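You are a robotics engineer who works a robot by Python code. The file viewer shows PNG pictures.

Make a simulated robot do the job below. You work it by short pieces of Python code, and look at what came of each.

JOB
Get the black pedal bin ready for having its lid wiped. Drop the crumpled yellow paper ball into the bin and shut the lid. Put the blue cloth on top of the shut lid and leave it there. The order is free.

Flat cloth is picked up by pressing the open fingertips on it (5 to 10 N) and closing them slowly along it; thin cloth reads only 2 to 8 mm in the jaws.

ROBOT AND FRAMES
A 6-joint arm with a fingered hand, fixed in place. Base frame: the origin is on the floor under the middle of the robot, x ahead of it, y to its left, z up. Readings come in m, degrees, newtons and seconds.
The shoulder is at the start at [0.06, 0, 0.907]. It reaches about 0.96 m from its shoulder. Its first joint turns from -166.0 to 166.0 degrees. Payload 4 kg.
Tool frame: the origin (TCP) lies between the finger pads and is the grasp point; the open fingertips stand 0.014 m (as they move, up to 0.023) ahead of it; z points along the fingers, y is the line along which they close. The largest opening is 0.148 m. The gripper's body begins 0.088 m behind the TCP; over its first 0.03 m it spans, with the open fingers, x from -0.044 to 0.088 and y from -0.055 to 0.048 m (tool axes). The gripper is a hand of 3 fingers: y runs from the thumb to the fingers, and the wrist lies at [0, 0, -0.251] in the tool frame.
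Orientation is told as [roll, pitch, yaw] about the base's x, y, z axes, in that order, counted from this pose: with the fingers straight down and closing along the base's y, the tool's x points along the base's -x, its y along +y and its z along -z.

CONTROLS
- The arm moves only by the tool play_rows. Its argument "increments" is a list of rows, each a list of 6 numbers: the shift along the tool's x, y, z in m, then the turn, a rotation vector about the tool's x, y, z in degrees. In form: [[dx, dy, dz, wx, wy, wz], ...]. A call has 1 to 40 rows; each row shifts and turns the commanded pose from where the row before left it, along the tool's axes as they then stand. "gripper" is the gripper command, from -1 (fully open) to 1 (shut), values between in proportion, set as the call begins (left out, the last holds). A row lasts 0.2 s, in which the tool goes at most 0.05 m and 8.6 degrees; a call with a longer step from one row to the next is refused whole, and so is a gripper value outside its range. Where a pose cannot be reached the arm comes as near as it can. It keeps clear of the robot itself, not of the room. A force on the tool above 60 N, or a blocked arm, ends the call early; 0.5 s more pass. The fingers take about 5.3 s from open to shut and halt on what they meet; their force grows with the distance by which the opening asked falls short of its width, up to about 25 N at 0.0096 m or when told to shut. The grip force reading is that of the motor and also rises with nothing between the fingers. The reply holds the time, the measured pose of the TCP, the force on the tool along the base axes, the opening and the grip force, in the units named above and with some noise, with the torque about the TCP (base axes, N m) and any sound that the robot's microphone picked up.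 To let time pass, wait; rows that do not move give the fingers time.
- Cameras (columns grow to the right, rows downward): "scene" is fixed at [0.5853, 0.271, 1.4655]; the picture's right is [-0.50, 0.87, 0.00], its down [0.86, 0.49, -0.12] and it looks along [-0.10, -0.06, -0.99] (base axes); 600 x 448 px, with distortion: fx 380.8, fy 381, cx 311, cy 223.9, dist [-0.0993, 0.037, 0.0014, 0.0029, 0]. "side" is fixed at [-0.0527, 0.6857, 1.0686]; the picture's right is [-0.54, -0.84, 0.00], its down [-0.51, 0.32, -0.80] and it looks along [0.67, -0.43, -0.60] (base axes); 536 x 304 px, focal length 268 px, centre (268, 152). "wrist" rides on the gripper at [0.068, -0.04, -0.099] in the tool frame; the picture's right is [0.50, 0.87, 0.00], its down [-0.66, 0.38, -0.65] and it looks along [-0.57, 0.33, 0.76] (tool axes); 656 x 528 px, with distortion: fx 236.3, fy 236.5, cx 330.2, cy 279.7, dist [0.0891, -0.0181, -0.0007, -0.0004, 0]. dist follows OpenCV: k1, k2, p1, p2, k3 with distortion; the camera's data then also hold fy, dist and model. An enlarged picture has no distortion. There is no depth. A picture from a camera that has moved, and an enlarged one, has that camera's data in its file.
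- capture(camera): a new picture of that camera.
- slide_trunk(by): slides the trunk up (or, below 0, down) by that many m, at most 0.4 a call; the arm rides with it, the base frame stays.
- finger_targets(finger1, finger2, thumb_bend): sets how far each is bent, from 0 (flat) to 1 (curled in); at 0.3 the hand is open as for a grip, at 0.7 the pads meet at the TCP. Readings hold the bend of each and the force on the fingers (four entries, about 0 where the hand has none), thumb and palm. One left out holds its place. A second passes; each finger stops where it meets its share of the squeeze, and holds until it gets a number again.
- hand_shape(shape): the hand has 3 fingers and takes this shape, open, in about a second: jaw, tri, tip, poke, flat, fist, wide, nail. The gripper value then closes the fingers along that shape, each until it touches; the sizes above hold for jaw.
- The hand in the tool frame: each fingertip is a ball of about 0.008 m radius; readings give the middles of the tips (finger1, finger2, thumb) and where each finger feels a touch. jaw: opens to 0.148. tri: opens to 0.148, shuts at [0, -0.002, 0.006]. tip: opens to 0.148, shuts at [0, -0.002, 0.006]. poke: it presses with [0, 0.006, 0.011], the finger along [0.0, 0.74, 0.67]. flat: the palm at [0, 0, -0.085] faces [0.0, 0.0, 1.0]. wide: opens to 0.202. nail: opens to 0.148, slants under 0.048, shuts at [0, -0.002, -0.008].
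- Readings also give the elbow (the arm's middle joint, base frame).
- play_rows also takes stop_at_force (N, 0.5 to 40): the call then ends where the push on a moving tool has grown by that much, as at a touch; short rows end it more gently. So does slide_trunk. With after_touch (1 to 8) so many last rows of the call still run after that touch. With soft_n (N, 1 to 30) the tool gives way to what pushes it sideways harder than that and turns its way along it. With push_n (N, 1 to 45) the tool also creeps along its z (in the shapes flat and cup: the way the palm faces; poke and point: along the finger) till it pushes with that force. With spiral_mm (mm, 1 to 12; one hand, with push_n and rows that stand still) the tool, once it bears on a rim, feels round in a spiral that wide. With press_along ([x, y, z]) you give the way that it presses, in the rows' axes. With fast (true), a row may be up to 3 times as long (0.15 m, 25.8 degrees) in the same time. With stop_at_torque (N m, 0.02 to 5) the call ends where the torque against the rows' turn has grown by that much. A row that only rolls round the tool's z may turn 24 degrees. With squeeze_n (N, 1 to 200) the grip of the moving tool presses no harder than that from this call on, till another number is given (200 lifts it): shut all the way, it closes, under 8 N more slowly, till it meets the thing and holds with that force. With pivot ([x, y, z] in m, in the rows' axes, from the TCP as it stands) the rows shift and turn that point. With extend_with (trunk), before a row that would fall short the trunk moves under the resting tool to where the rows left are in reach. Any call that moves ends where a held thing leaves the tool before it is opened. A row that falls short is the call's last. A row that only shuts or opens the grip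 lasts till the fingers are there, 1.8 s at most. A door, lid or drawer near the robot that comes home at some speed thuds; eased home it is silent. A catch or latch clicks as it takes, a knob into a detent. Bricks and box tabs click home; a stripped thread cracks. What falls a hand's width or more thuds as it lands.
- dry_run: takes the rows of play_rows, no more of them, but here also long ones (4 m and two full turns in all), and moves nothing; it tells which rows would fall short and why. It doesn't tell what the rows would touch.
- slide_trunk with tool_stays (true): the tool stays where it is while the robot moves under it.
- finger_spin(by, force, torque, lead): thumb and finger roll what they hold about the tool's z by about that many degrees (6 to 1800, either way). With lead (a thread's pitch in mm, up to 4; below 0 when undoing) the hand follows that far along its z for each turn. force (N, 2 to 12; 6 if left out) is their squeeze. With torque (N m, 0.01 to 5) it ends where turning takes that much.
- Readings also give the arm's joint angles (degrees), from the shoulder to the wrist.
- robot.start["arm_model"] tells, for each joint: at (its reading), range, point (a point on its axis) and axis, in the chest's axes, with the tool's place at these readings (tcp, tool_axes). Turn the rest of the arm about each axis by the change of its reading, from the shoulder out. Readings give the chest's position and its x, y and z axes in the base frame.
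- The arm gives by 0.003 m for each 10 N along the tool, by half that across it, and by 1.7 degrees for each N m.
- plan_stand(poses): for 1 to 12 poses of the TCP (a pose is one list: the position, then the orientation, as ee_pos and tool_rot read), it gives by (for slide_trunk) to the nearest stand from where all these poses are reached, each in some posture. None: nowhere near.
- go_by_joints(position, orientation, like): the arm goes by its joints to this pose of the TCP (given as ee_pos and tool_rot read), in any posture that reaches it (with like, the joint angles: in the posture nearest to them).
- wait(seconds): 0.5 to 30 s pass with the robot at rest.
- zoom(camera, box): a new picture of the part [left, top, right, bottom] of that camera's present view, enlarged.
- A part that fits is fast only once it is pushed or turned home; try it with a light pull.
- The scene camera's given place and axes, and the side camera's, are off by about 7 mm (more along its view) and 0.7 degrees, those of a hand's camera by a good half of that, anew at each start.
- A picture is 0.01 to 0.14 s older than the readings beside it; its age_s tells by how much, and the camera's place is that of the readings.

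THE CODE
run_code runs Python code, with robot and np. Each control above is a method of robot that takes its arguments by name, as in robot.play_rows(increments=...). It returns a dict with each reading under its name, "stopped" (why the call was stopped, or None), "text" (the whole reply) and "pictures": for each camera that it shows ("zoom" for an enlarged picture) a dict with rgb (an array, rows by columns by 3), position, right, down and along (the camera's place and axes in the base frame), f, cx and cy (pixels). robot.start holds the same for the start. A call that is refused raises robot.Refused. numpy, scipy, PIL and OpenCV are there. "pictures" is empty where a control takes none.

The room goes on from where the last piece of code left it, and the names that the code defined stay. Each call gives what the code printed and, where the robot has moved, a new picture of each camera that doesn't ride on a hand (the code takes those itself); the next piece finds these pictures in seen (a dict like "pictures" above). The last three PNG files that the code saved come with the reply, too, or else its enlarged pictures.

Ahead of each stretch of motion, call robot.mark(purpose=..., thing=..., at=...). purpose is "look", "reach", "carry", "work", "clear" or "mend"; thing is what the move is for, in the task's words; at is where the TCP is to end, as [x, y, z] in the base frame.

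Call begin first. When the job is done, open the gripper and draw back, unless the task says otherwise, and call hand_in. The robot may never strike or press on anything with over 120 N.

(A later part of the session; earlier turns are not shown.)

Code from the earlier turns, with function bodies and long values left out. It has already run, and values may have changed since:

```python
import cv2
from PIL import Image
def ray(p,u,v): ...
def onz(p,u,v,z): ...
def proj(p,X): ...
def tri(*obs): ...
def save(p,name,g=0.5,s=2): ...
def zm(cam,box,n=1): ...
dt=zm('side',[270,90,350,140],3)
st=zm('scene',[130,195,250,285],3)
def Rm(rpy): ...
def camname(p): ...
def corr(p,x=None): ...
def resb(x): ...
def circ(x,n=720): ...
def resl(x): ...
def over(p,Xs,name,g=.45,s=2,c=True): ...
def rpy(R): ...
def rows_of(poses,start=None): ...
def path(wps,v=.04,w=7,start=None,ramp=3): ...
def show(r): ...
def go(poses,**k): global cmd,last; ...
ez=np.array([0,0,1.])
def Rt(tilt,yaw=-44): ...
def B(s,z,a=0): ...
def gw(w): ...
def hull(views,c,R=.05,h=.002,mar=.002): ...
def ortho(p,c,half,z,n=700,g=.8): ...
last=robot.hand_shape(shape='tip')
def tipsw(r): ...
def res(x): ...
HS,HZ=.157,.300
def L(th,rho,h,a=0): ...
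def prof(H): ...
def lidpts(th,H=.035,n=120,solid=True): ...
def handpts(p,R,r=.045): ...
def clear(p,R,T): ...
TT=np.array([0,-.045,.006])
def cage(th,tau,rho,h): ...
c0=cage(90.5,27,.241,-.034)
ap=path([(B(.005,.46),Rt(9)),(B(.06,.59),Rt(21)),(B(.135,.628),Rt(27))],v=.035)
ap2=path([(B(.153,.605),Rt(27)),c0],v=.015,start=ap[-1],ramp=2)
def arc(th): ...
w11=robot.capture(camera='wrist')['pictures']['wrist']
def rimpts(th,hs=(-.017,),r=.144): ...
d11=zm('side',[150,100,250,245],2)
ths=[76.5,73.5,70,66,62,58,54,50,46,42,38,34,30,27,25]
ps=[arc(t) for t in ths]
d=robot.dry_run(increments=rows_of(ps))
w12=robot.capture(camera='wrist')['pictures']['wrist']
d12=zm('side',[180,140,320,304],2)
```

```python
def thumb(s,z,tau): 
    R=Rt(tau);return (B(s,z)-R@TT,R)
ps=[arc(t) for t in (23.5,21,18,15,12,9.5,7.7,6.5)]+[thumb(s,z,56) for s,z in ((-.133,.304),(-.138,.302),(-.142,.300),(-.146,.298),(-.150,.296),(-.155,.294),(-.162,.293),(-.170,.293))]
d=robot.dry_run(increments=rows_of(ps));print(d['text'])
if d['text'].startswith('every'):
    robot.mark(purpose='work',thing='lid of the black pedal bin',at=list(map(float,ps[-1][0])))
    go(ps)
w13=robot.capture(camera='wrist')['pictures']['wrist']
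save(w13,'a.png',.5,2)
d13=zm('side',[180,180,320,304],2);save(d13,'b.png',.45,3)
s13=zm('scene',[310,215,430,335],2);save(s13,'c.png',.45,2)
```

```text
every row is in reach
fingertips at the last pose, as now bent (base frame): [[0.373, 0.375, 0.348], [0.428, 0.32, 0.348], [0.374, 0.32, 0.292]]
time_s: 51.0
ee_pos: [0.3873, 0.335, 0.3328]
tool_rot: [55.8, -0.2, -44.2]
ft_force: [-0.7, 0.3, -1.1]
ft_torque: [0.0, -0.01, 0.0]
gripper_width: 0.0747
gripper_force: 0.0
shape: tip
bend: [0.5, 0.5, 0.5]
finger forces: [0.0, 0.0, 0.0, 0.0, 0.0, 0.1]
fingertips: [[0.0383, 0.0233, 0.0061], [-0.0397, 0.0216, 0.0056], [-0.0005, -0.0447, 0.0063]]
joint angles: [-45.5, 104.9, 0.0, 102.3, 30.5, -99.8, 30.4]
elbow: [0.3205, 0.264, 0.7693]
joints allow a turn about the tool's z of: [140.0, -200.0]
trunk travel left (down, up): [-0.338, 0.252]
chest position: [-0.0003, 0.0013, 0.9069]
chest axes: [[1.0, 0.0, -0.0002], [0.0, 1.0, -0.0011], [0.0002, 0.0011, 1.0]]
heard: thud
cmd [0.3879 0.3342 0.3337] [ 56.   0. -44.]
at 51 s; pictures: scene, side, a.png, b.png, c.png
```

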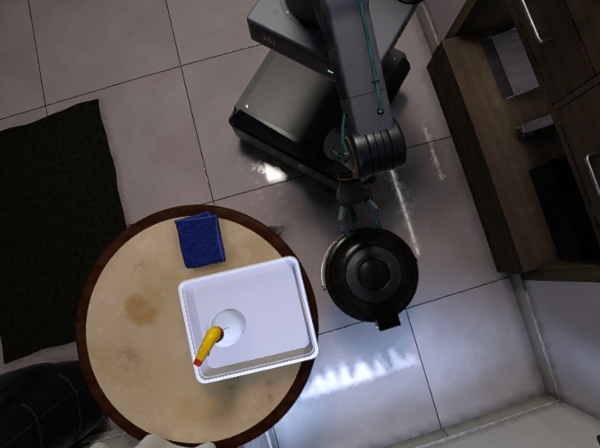

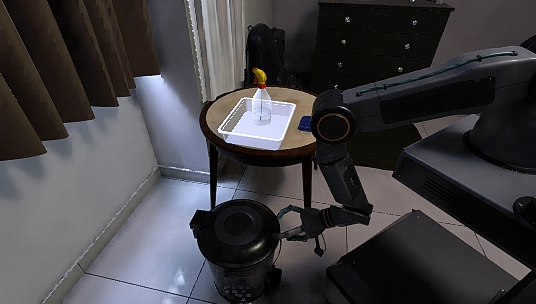

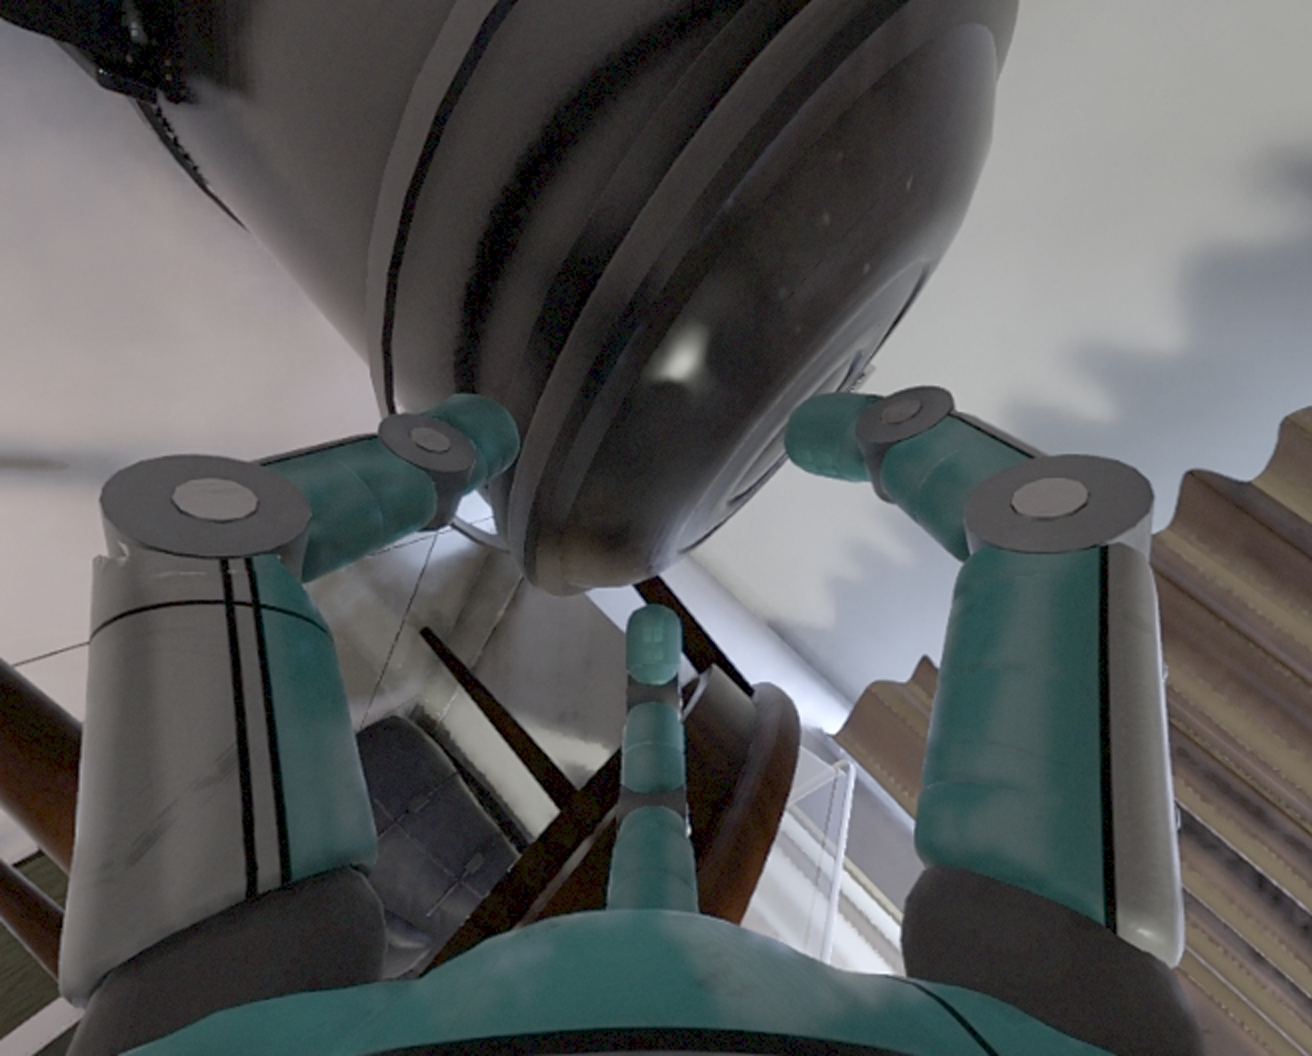

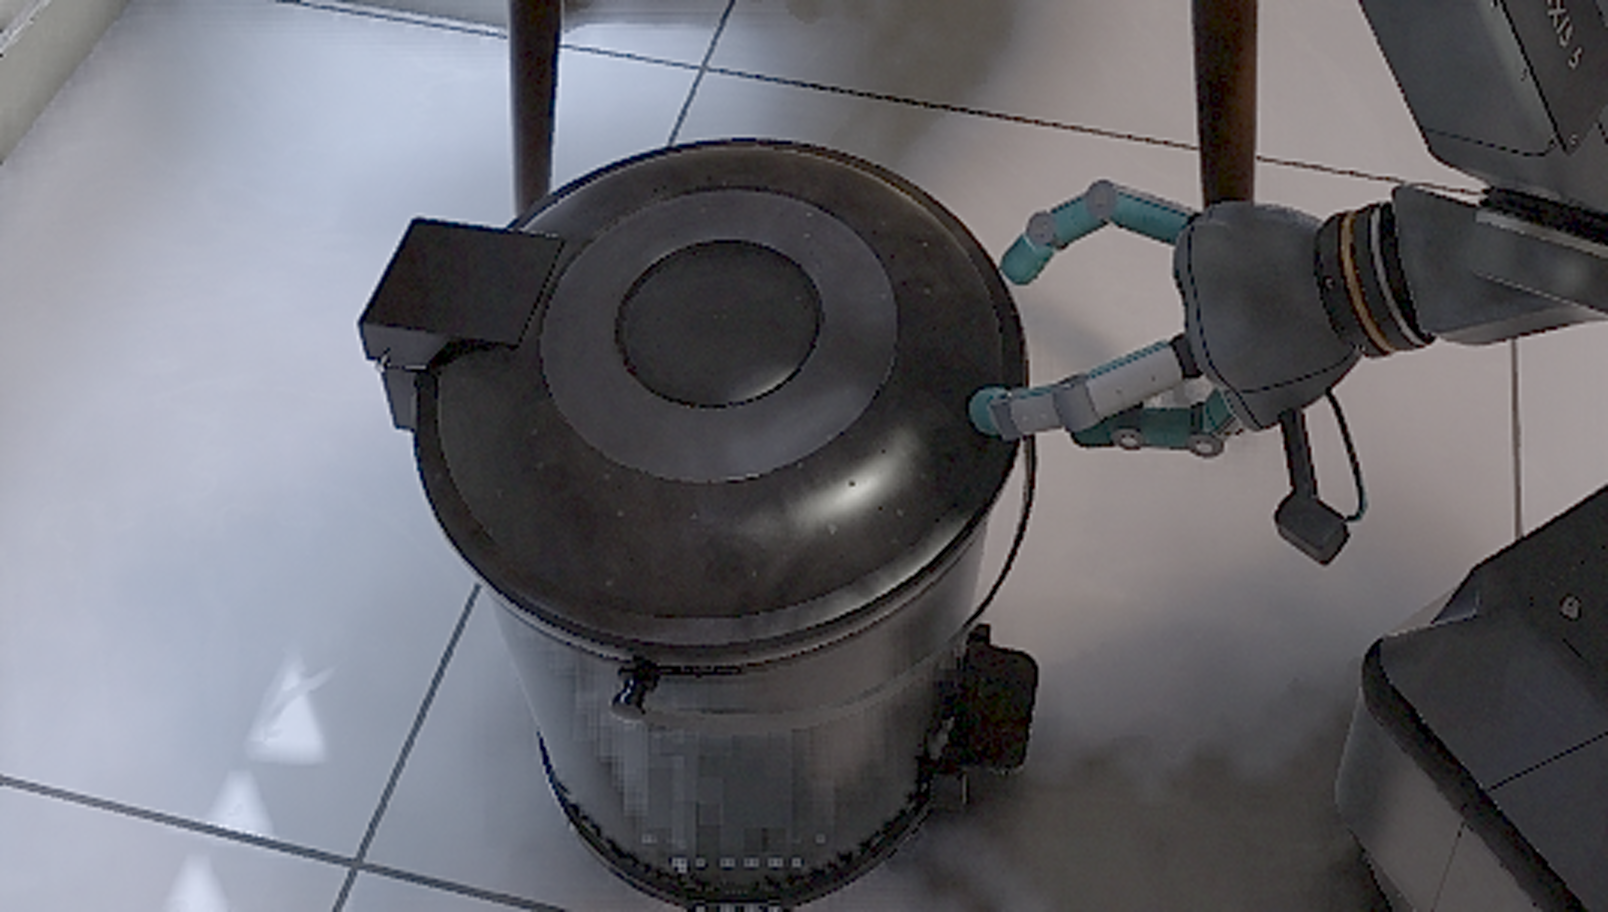

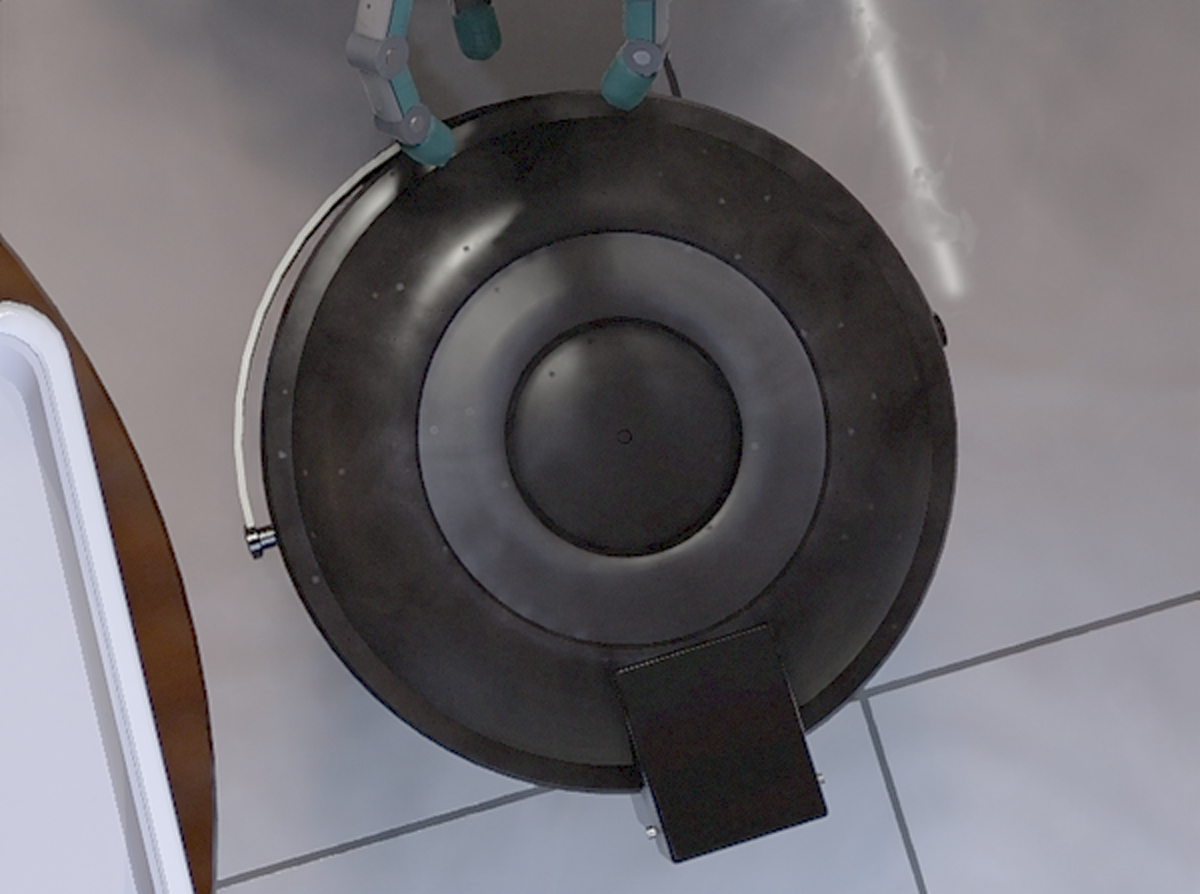

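```python
LT,e=tri((corr(s13),624/2,437/2),(corr(d13),719/3,314/3));print('lid top',LT,e)
print('pin',tri((corr(s13),820/2,777/2),(corr(d13),384/3,360/3)))
Rc=Rm([0,0,-46]);pc=np.array([.642,-.012,.565])
ps=path([(B(-.15,.41),Rt(43)),(B(-.135,.50,-.005),Rt(20)),([.44,.29,.585],Rt(0)),([.56,.10,.615],Rc),(pc,Rc)],v=.04,w=7)
d=robot.dry_run(increments=rows_of(ps));print(len(ps),d['text'])
for p,R in ps:
    wv=p-R[:,2]*.251-np.array([.06,0,.907]);r_=np.hypot(*wv[:2]);dd=np.linalg.norm(wv);l1,l2=.394,.314
    el=np.arctan2(wv[2],r_)-np.arccos((l2**2+dd**2-l1**2)/2/l2/dd);a_=np.arctan2(wv[1],wv[0])
    rad=np.array([np.cos(a_),np.sin(a_),0]);lat=np.cross(ez,rad)
    print(p,round(np.degrees(np.arctan2(R[2,2],R[:,2]@rad)-el)+7,1),round(np.degrees(R[:,2]@lat),1))
```

```text
lid top [0.4931 0.4424 0.3273] [0.0009, 0.0009]
pin (array([0.5719, 0.5789, 0.3023]), [0.0002, 0.0002])
21 every row is in reach
fingertips at the last pose, as now bent (base frame): [[0.632, 0.033, 0.559], [0.685, -0.024, 0.559], [0.61, -0.043, 0.559]]
[0.3879 0.3342 0.3415] 82.3 0.7
[0.3878 0.3341 0.3624] 79.2 0.6
[0.3878 0.3341 0.396 ] 72.0 0.5
[0.3884 0.3347 0.4284] 61.0 0.4
[0.3918 0.3375 0.4551] 47.7 0.4
[0.3971 0.3405 0.4801] 33.0 0.4
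[0.4035 0.3409 0.5069] 17.9 0.5
[0.4117 0.3321 0.5339] 3.4 0.5
[0.423  0.3155 0.5615] -10.7 0.3
[0.4401 0.2898 0.5851] -20.2 0.0
[0.4609 0.2583 0.5955] -21.3 0.1
[0.4812 0.2255 0.6028] -22.3 0.1
[0.5015 0.1924 0.6082] -23.3 0.1
[0.5219 0.1591 0.612 ] -24.7 0.0
[0.5428 0.126  0.6144] -26.4 0.0
[0.5646 0.0934 0.6148] -28.5 -0.0
[0.5867 0.0619 0.6079] -30.6 -0.0
[0.6084 0.0322 0.5941] -32.4 -0.0
[0.6267 0.0079 0.579 ] -34.1 -0.0
[ 0.6378 -0.0066  0.5689] -35.3 -0.0
[ 0.642 -0.012  0.565] -35.8 -0.0
at 51 s; pictures: scene, side
```

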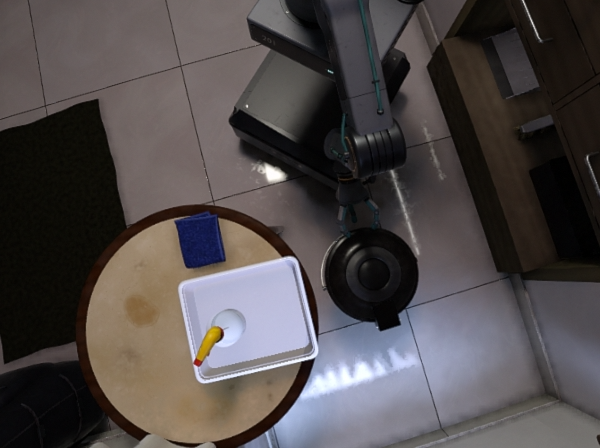

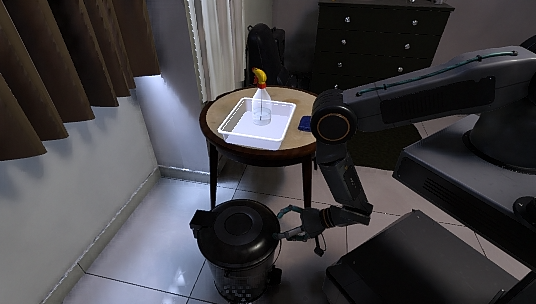

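```python
robot.mark(purpose='reach',thing='blue cloth',at=[.642,-.012,.505])
go(ps,gripper=-1)
w14=robot.capture(camera='wrist')['pictures']['wrist'];save(w14,'a.png',.7,2)
tp=tipsw(last);print(tp)
ims=[]
for p in (w14,st):
    im,px=ortho(p,[.645,-.007],.11,.5,660,.6)
    for t in tp: cv2.circle(im,px(t),27,(255,0,0),1)
    cv2.circle(im,px(last['ee_pos']),3,(255,0,0),-1)
    ims.append(im)
Image.fromarray(np.hstack(ims)).save('b.png')
```

```text
time_s: 55.8
ee_pos: [0.6441, -0.0112, 0.564]
tool_rot: [-0.2, 0.1, -45.9]
ft_force: [0.3, 0.1, -0.1]
ft_torque: [-0.01, 0.01, 0.02]
gripper_width: 0.1475
gripper_force: 0.1
shape: tip
bend: [0.3, 0.3, 0.3]
finger forces: [0.0, 0.1, 0.0, 0.0, 0.0, 0.0]
fingertips: [[0.0709, 0.0406, 0.0057], [-0.0712, 0.0408, 0.0063], [-0.0003, -0.0822, 0.0058]]
joint angles: [1.1, 63.8, 0.0, 79.9, -11.2, 42.4, -56.0]
elbow: [0.4285, -0.0081, 1.0437]
joints allow a turn about the tool's z of: [220.0, -110.0]
trunk travel left (down, up): [-0.338, 0.252]
chest position: [0.0005, 0.0005, 0.906]
chest axes: [[1.0, 0.0, -0.001], [0.0, 1.0, -0.0004], [0.001, 0.0004, 1.0]]
cmd [ 0.642 -0.012  0.565] [  0.   0. -46.]
[[ 0.6239  0.068   0.5583]
 [ 0.7229 -0.0339  0.5574]
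 [ 0.5853 -0.0686  0.5585]]
at 56 s; pictures: scene, side, a.png, b.png
```

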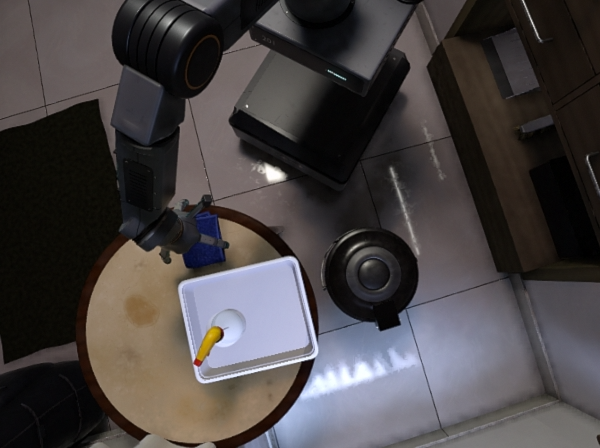

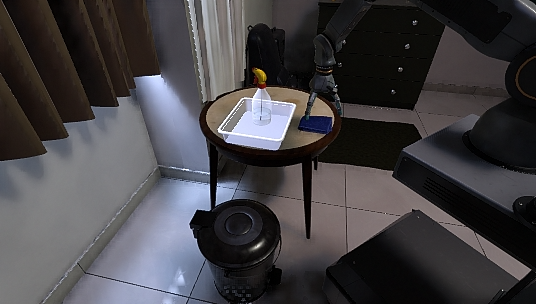

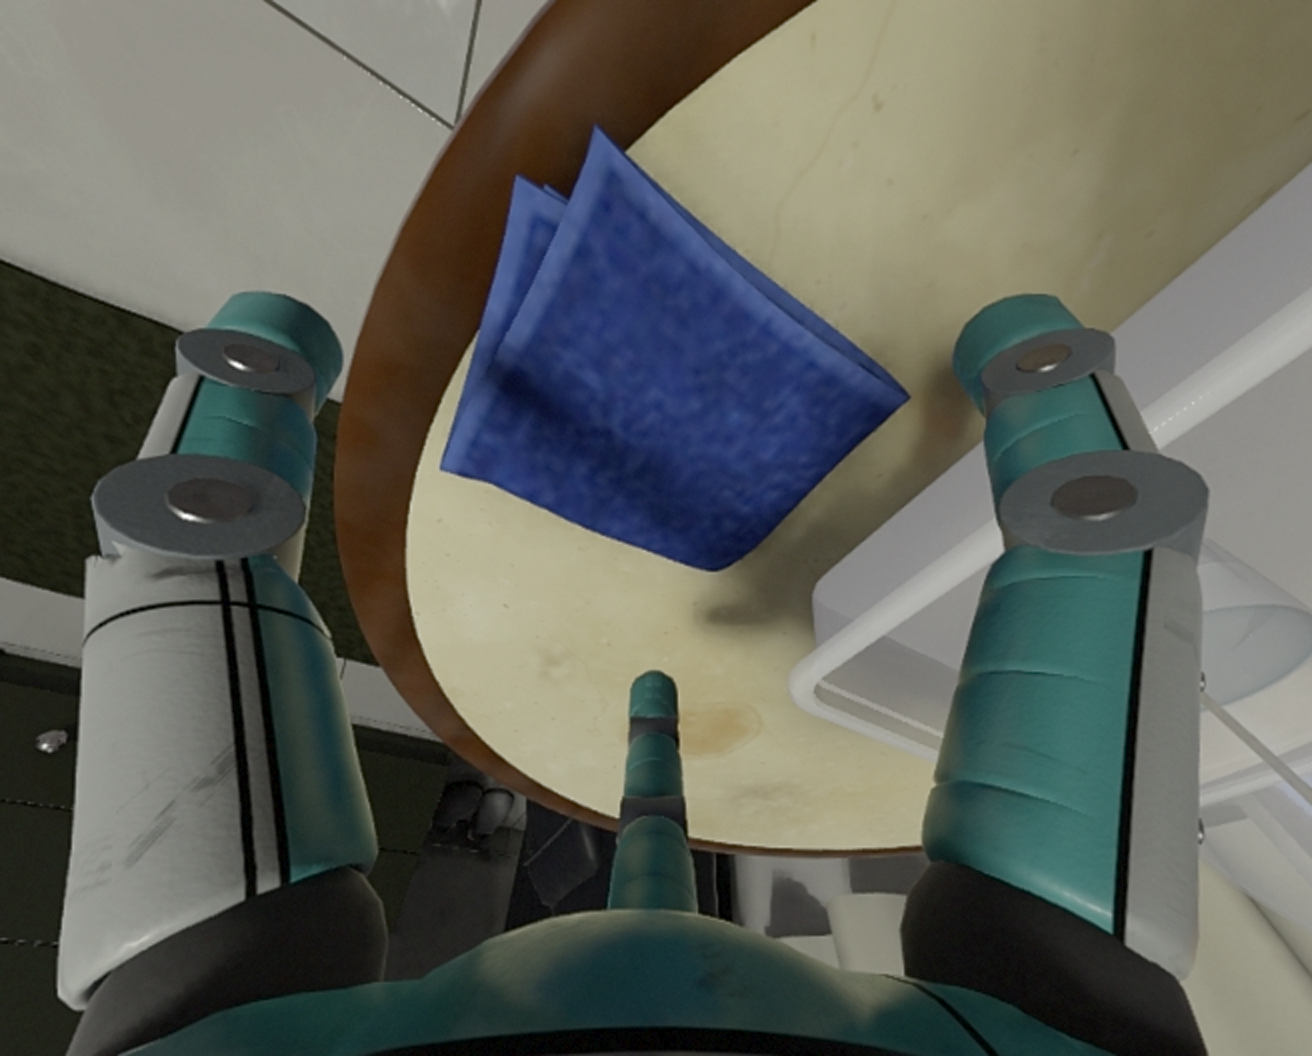

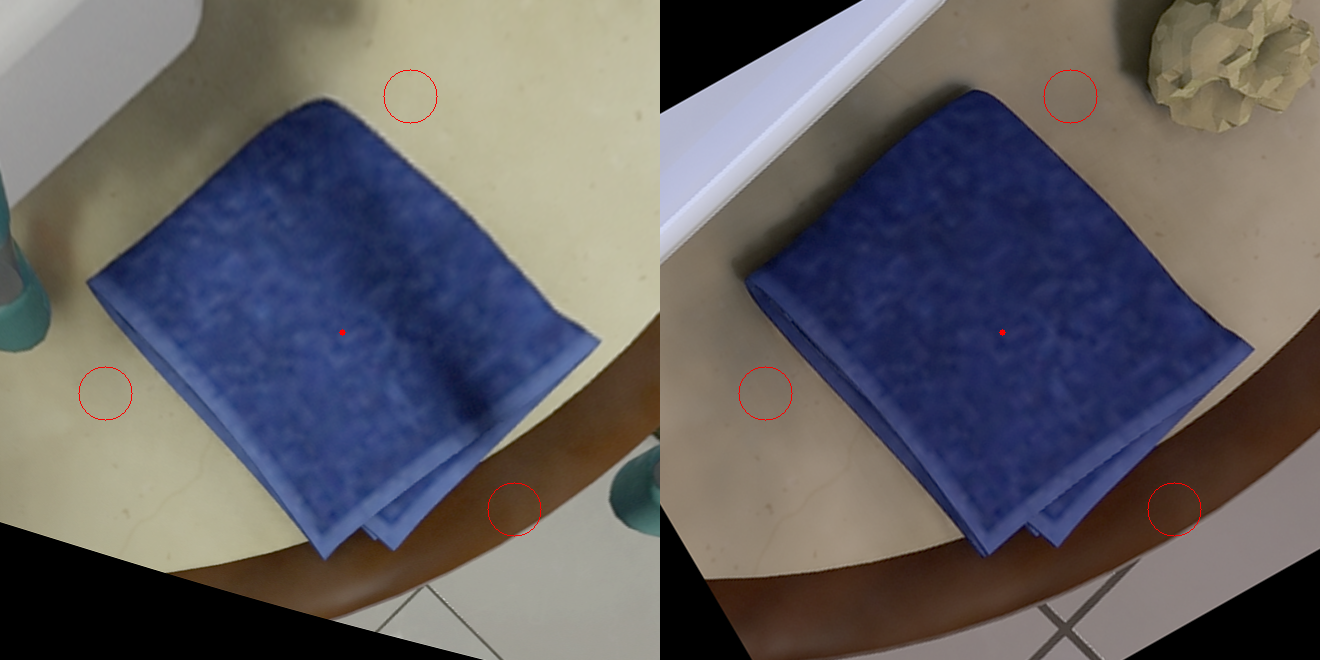

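```python
Rc=Rm([0,0,-48]);pc=np.array([.6435,-.0108,.5055])
robot.mark(purpose='reach',thing='blue cloth',at=list(map(float,pc)))
go(path([(pc,Rc)],v=.005,ramp=1),stop_at_force=3)
w15=robot.capture(camera='wrist')['pictures']['wrist'];save(w15,'a.png',.7,2)
a15=zm('side',[285,95,350,145],2);save(a15,'b.png',.6)
print(tipsw(last))
```

```text
time_s: 58.8
ee_pos: [0.6431, -0.0103, 0.5049]
tool_rot: [-0.2, -0.1, -47.9]
ft_force: [-0.9, 0.9, -0.2]
ft_torque: [0.02, 0.01, 0.01]
gripper_width: 0.1475
gripper_force: 0.1
shape: tip
bend: [0.3, 0.3, 0.3]
finger forces: [0.1, 0.0, 0.1, 0.1, 0.1, 0.0]
fingertips: [[0.0709, 0.0406, 0.0057], [-0.0712, 0.0408, 0.0063], [-0.0003, -0.0822, 0.0058]]
joint angles: [0.9, 71.0, 0.0, 76.2, -9.9, 38.1, -52.7]
elbow: [0.4458, -0.0066, 0.9982]
joints allow a turn about the tool's z of: [220.0, -120.0]
trunk travel left (down, up): [-0.338, 0.252]
chest position: [0.0005, 0.0006, 0.906]
chest axes: [[1.0, 0.0, -0.001], [0.0, 1.0, -0.0004], [0.001, 0.0004, 1.0]]
cmd [ 0.6435 -0.0108  0.5055] [  0.   0. -48.]
[[ 0.6257  0.0695  0.4989]
 [ 0.7211 -0.0358  0.4986]
 [ 0.5823 -0.0657  0.4994]]
at 59 s; pictures: scene, side, a.png, b.png
```

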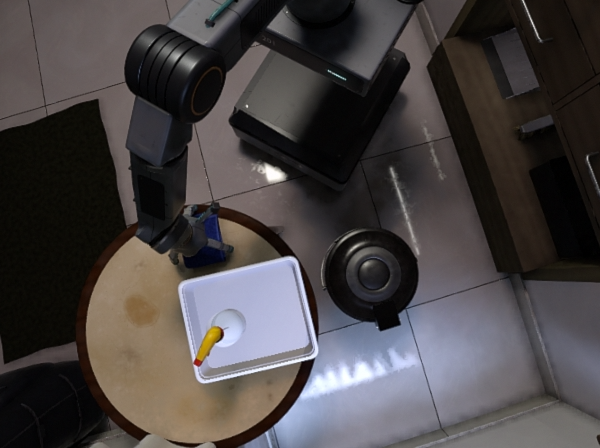

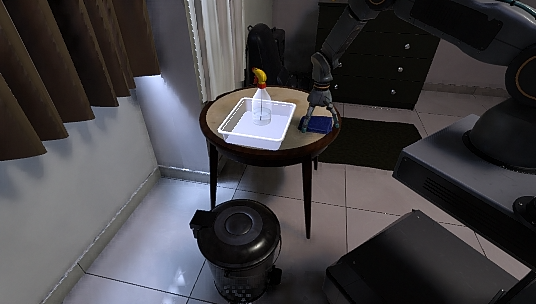

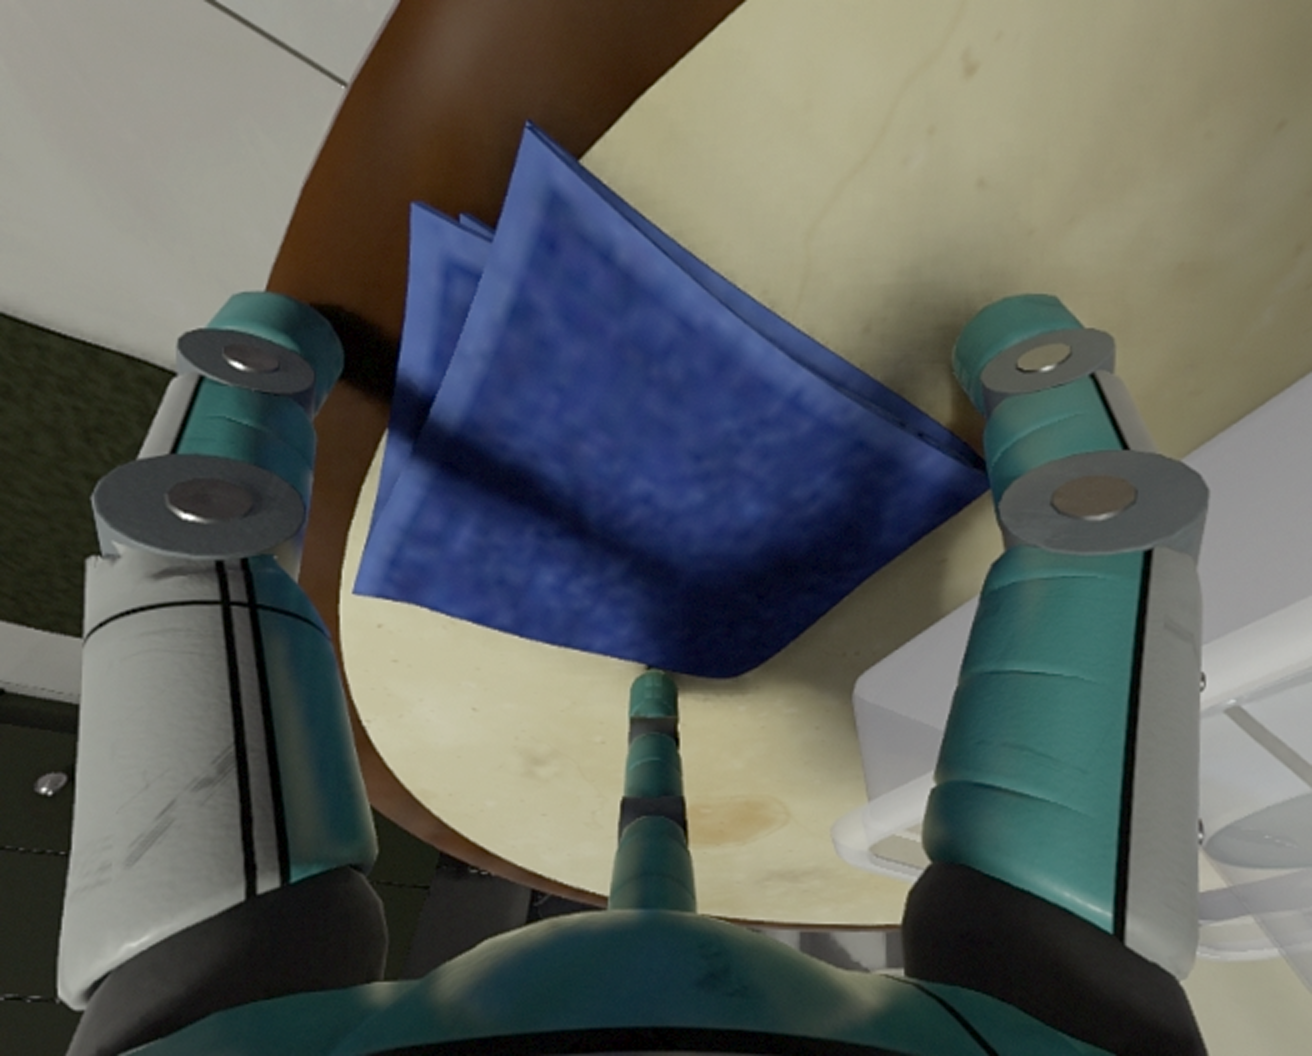

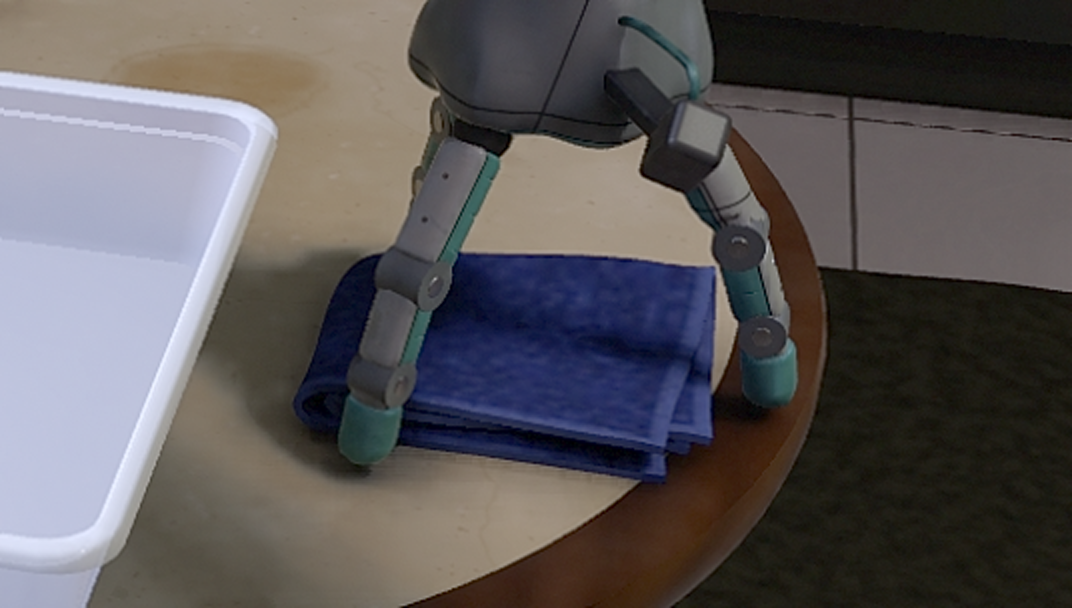

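```python
print('speck',tri((corr(w15),968/2,65/2),(corr(w14),879/2,104/2)))
print('c2',tri((corr(w15),527/2,124/2),(corr(w14),596/2,124/2),(corr(dt),756/2,503/2)), 'c3',tri((corr(w15),412/2,202/2),(corr(w14),516/2,175/2),(corr(dt),803/2,497/2)))
pc2=pc-[0,0,.002]
robot.mark(purpose='reach',thing='blue cloth',at=list(map(float,pc2)))
go([(pc2,Rc)]*8,gripper=gw(.105),squeeze_n=5)
w16=robot.capture(camera='wrist')['pictures']['wrist'];save(w16,'a.png',.7,2)
a16=zm('side',[285,95,350,145],2);save(a16,'b.png',.6)
print(tipsw(last))
```

```text
speck (array([0.5843, 0.0665, 0.4848]), [0.0011, 0.0011])
c2 (array([ 0.568 , -0.0037,  0.5043]), [0.0008, 0.0009, 0.0006]) c3 (array([ 0.5708, -0.0285,  0.497 ]), [0.0011, 0.0008, 0.0006])
time_s: 60.7
ee_pos: [0.6429, -0.0091, 0.5039]
tool_rot: [-0.1, -0.1, -48.1]
ft_force: [0.0, 0.8, 0.6]
mean force: [-0.02, 0.08, -0.07]
ft_torque: [0.0, 0.03, -0.01]
gripper_width: 0.0855
gripper_force: 0.9
shape: tip
bend: [0.5, 0.49, 0.45]
finger forces: [0.0, 0.0, 0.0, 0.1, 0.1, 0.1]
fingertips: [[0.0399, 0.0229, 0.006], [-0.0412, 0.0232, 0.0055], [0.0004, -0.0549, 0.0055]]
joint angles: [0.9, 71.2, 0.0, 76.2, -9.8, 37.9, -52.7]
elbow: [0.4412, -0.0057, 0.9981]
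joints allow a turn about the tool's z of: [220.0, -120.0]
trunk travel left (down, up): [-0.338, 0.252]
chest position: [0.0004, 0.0005, 0.906]
chest axes: [[1.0, 0.0, -0.0009], [0.0, 1.0, -0.0004], [0.0009, 0.0004, 1.0]]
cmd [ 0.6435 -0.0108  0.5035] [  0.   0. -48.]
[[ 0.6333  0.0359  0.4978]
 [ 0.6877 -0.0243  0.4984]
 [ 0.6018 -0.0455  0.4985]]
at 61 s; pictures: scene, side, a.png, b.png
```

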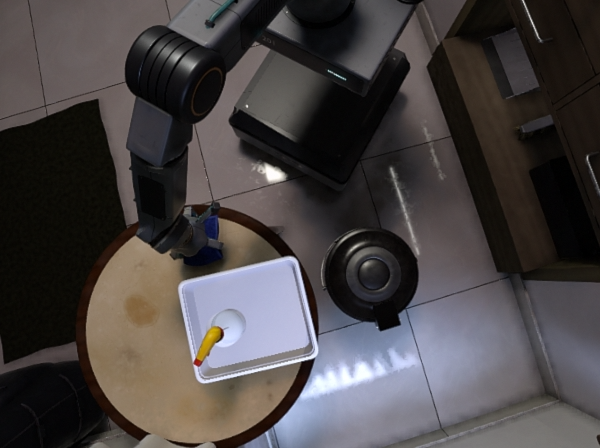

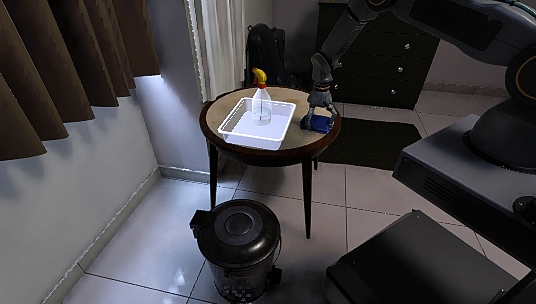

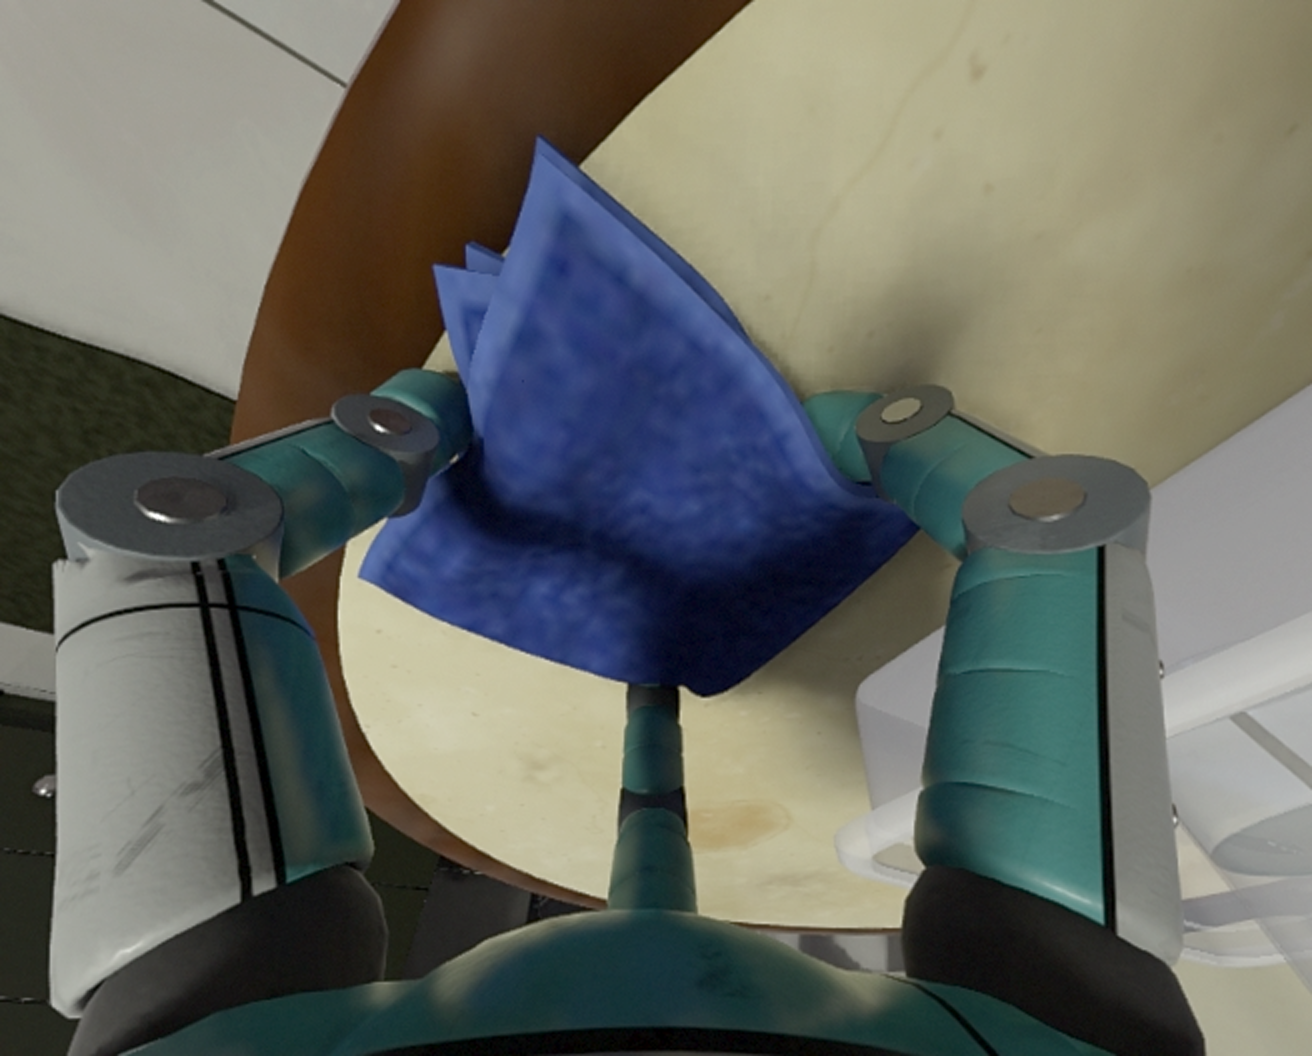

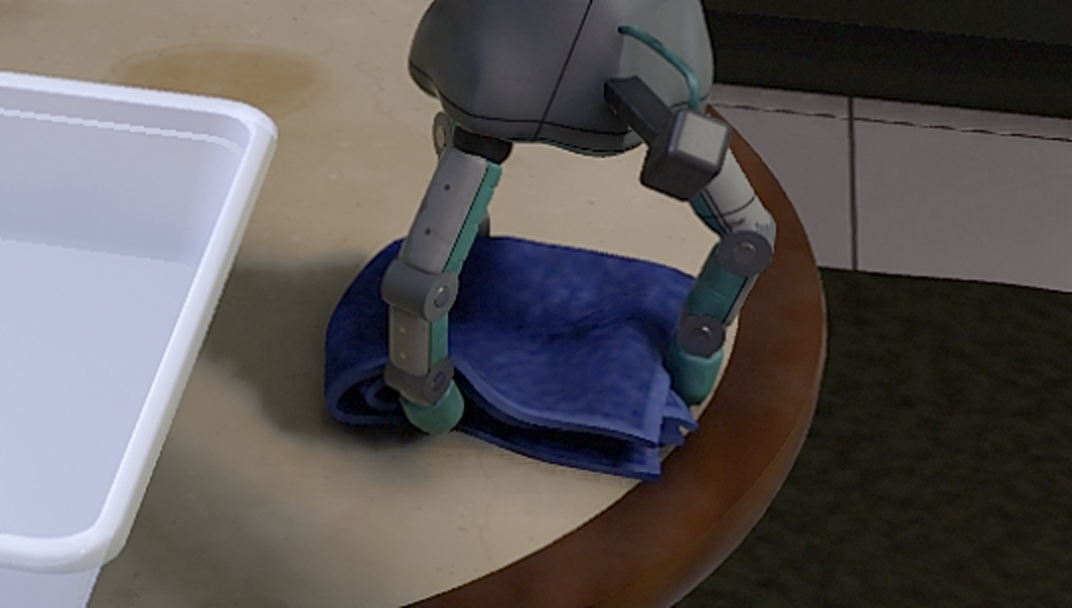

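```python
pc3=pc2-[0,0,.002]
robot.mark(purpose='reach',thing='blue cloth',at=list(map(float,pc3)))
go([(pc3,Rc)]*14,gripper=1,squeeze_n=10)
w16=robot.capture(camera='wrist')['pictures']['wrist'];save(w16,'a.png',.7,2)
a16=zm('side',[285,95,350,145],2);save(a16,'b.png',.6)
print(tipsw(last))
```

```text
time_s: 63.5
ee_pos: [0.6434, -0.0093, 0.5036]
tool_rot: [0.0, -0.2, -48.1]
ft_force: [0.7, 0.1, 3.2]
mean force: [0.41, 0.04, 2.61]
ft_torque: [0.01, 0.0, -0.01]
gripper_width: 0.0328
gripper_force: 10.0
shape: tip
bend: [0.67, 0.66, 0.6]
finger forces: [0.1, 0.1, 0.1, 0.0, 0.0, 0.0]
fingertips: [[0.0141, 0.0067, 0.0037], [-0.0147, 0.0064, 0.0039], [-0.0001, -0.0223, 0.0038]]
joint angles: [1.0, 71.3, 0.0, 76.1, -9.8, 37.8, -52.7]
elbow: [0.4421, -0.0046, 0.9974]
joints allow a turn about the tool's z of: [220.0, -120.0]
trunk travel left (down, up): [-0.338, 0.252]
chest position: [0.0003, 0.0005, 0.906]
chest axes: [[1.0, 0.0, -0.0007], [0.0, 1.0, -0.0004], [0.0007, 0.0004, 1.0]]
cmd [ 0.6435 -0.0108  0.5015] [  0.   0. -48.]
[[ 0.639   0.0057  0.4999]
 [ 0.658  -0.016   0.4998]
 [ 0.6269 -0.0243  0.4998]]
at 64 s; pictures: scene, side, a.png, b.png
```

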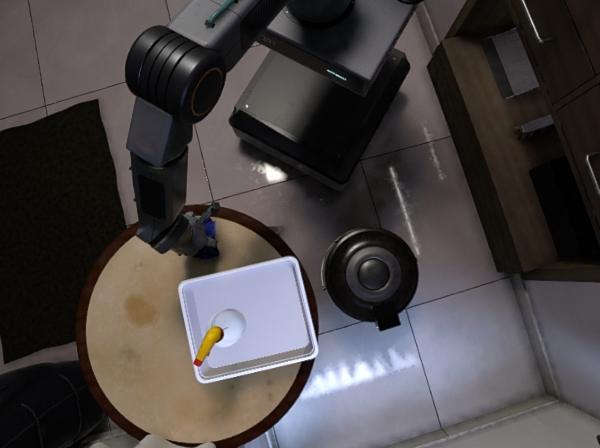

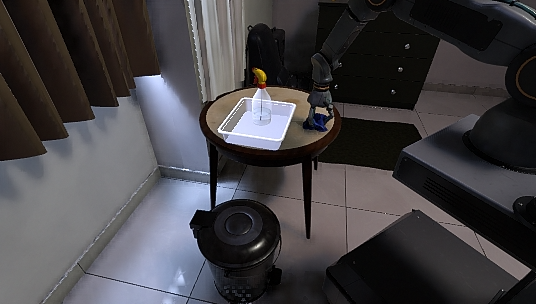

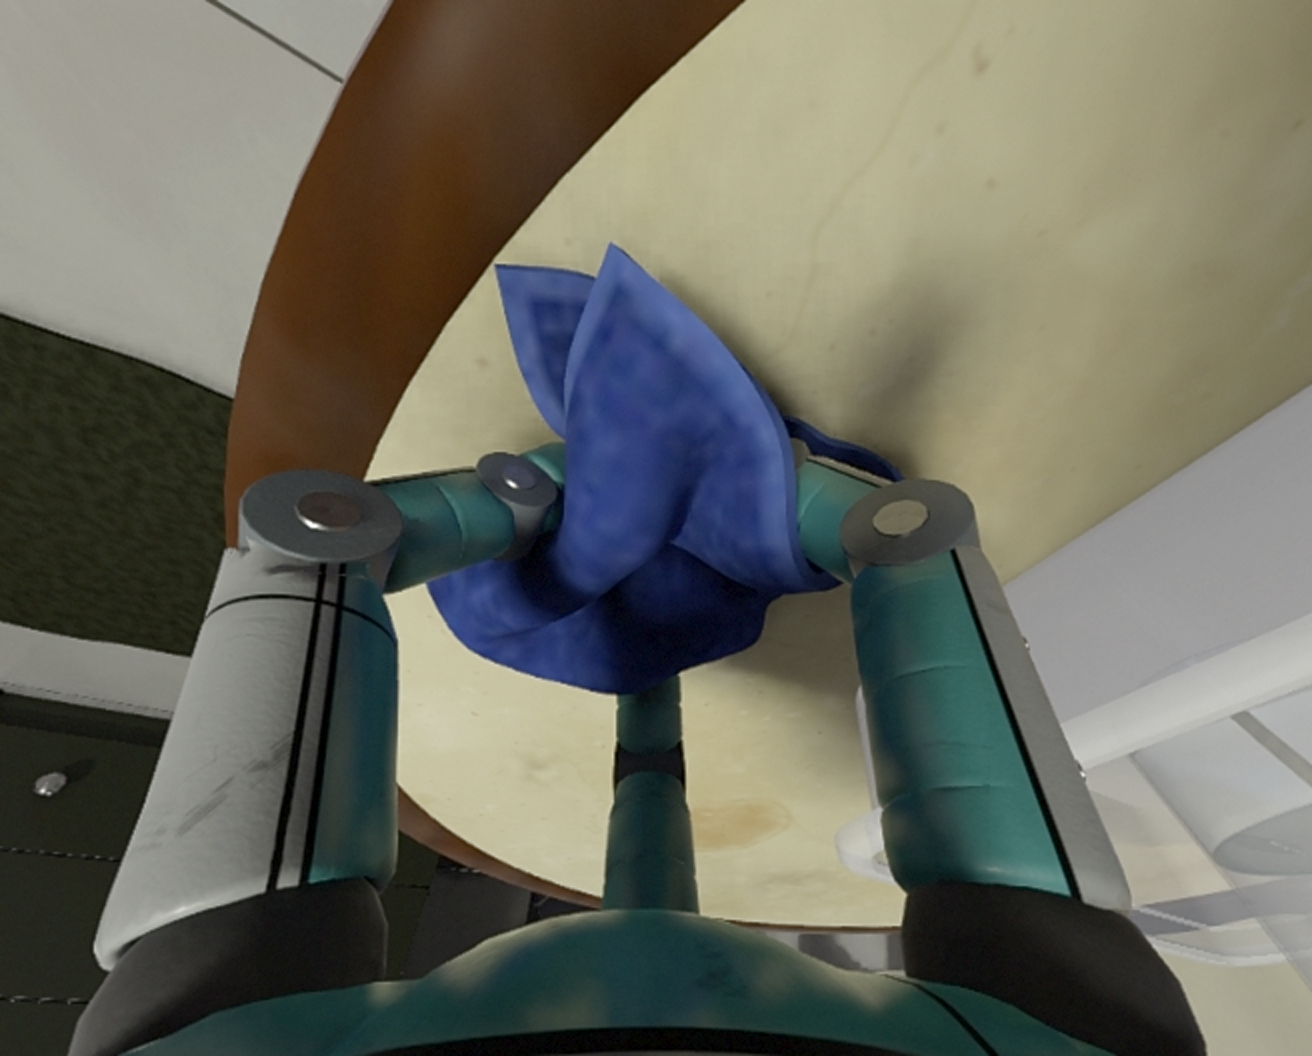

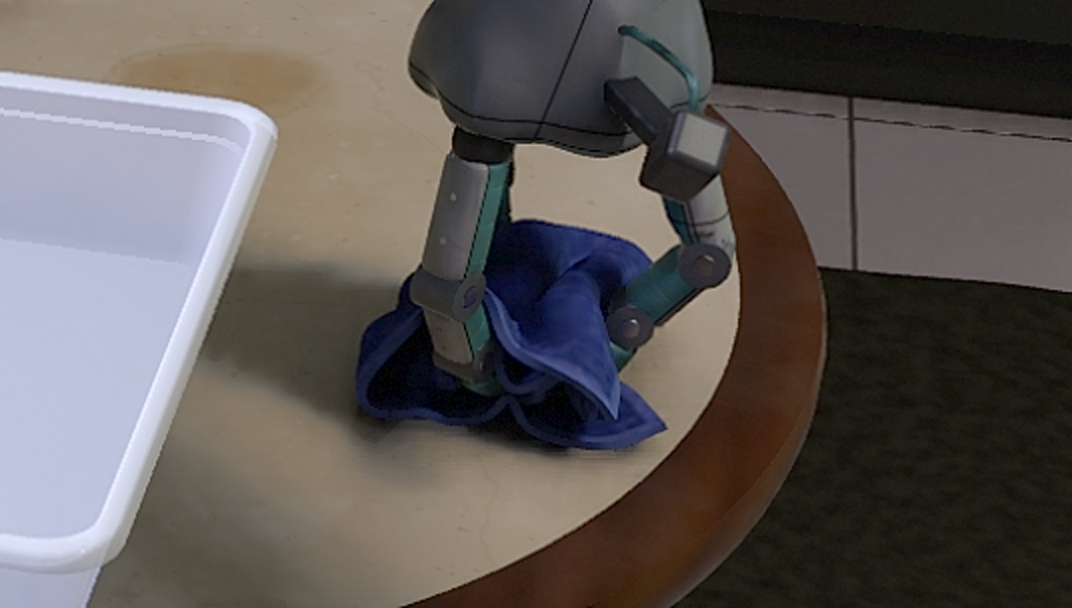

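```python
robot.mark(purpose='carry',thing='blue cloth',at=[.493,.442,.35])
go(path([([.640,-.010,.545],Rc),([.625,.005,.595],Rc)],v=.014,ramp=3))
w17=robot.capture(camera='wrist')['pictures']['wrist'];save(w17,'a.png',.7,1)
a17=zm('side',[285,80,350,145],2);save(a17,'b.png',.6,3)
```

```text
time_s: 65.9
ee_pos: [0.6264, 0.0064, 0.5945]
tool_rot: [0.0, -0.1, -48.1]
ft_force: [0.2, 0.5, -1.0]
ft_torque: [0.02, 0.04, -0.03]
gripper_width: 0.0271
gripper_force: 10.1
shape: tip
bend: [0.67, 0.66, 0.61]
finger forces: [0.0, 0.1, 0.1, 0.1, 0.0, 0.0]
fingertips: [[0.0146, 0.0063, 0.005], [-0.0156, 0.0054, 0.0046], [-0.0007, -0.0217, 0.004]]
joint angles: [-0.6, 58.6, 0.0, 86.1, -10.6, 40.9, -52.0]
elbow: [0.414, 0.0035, 1.0778]
joints allow a turn about the tool's z of: [220.0, -120.0]
trunk travel left (down, up): [-0.338, 0.252]
chest position: [0.0004, 0.0006, 0.906]
chest axes: [[1.0, 0.0, -0.0009], [0.0, 1.0, -0.0004], [0.0009, 0.0004, 1.0]]
cmd [0.625 0.005 0.595] [  0.   0. -48.]
at 66 s; pictures: scene, side, a.png, b.png
```

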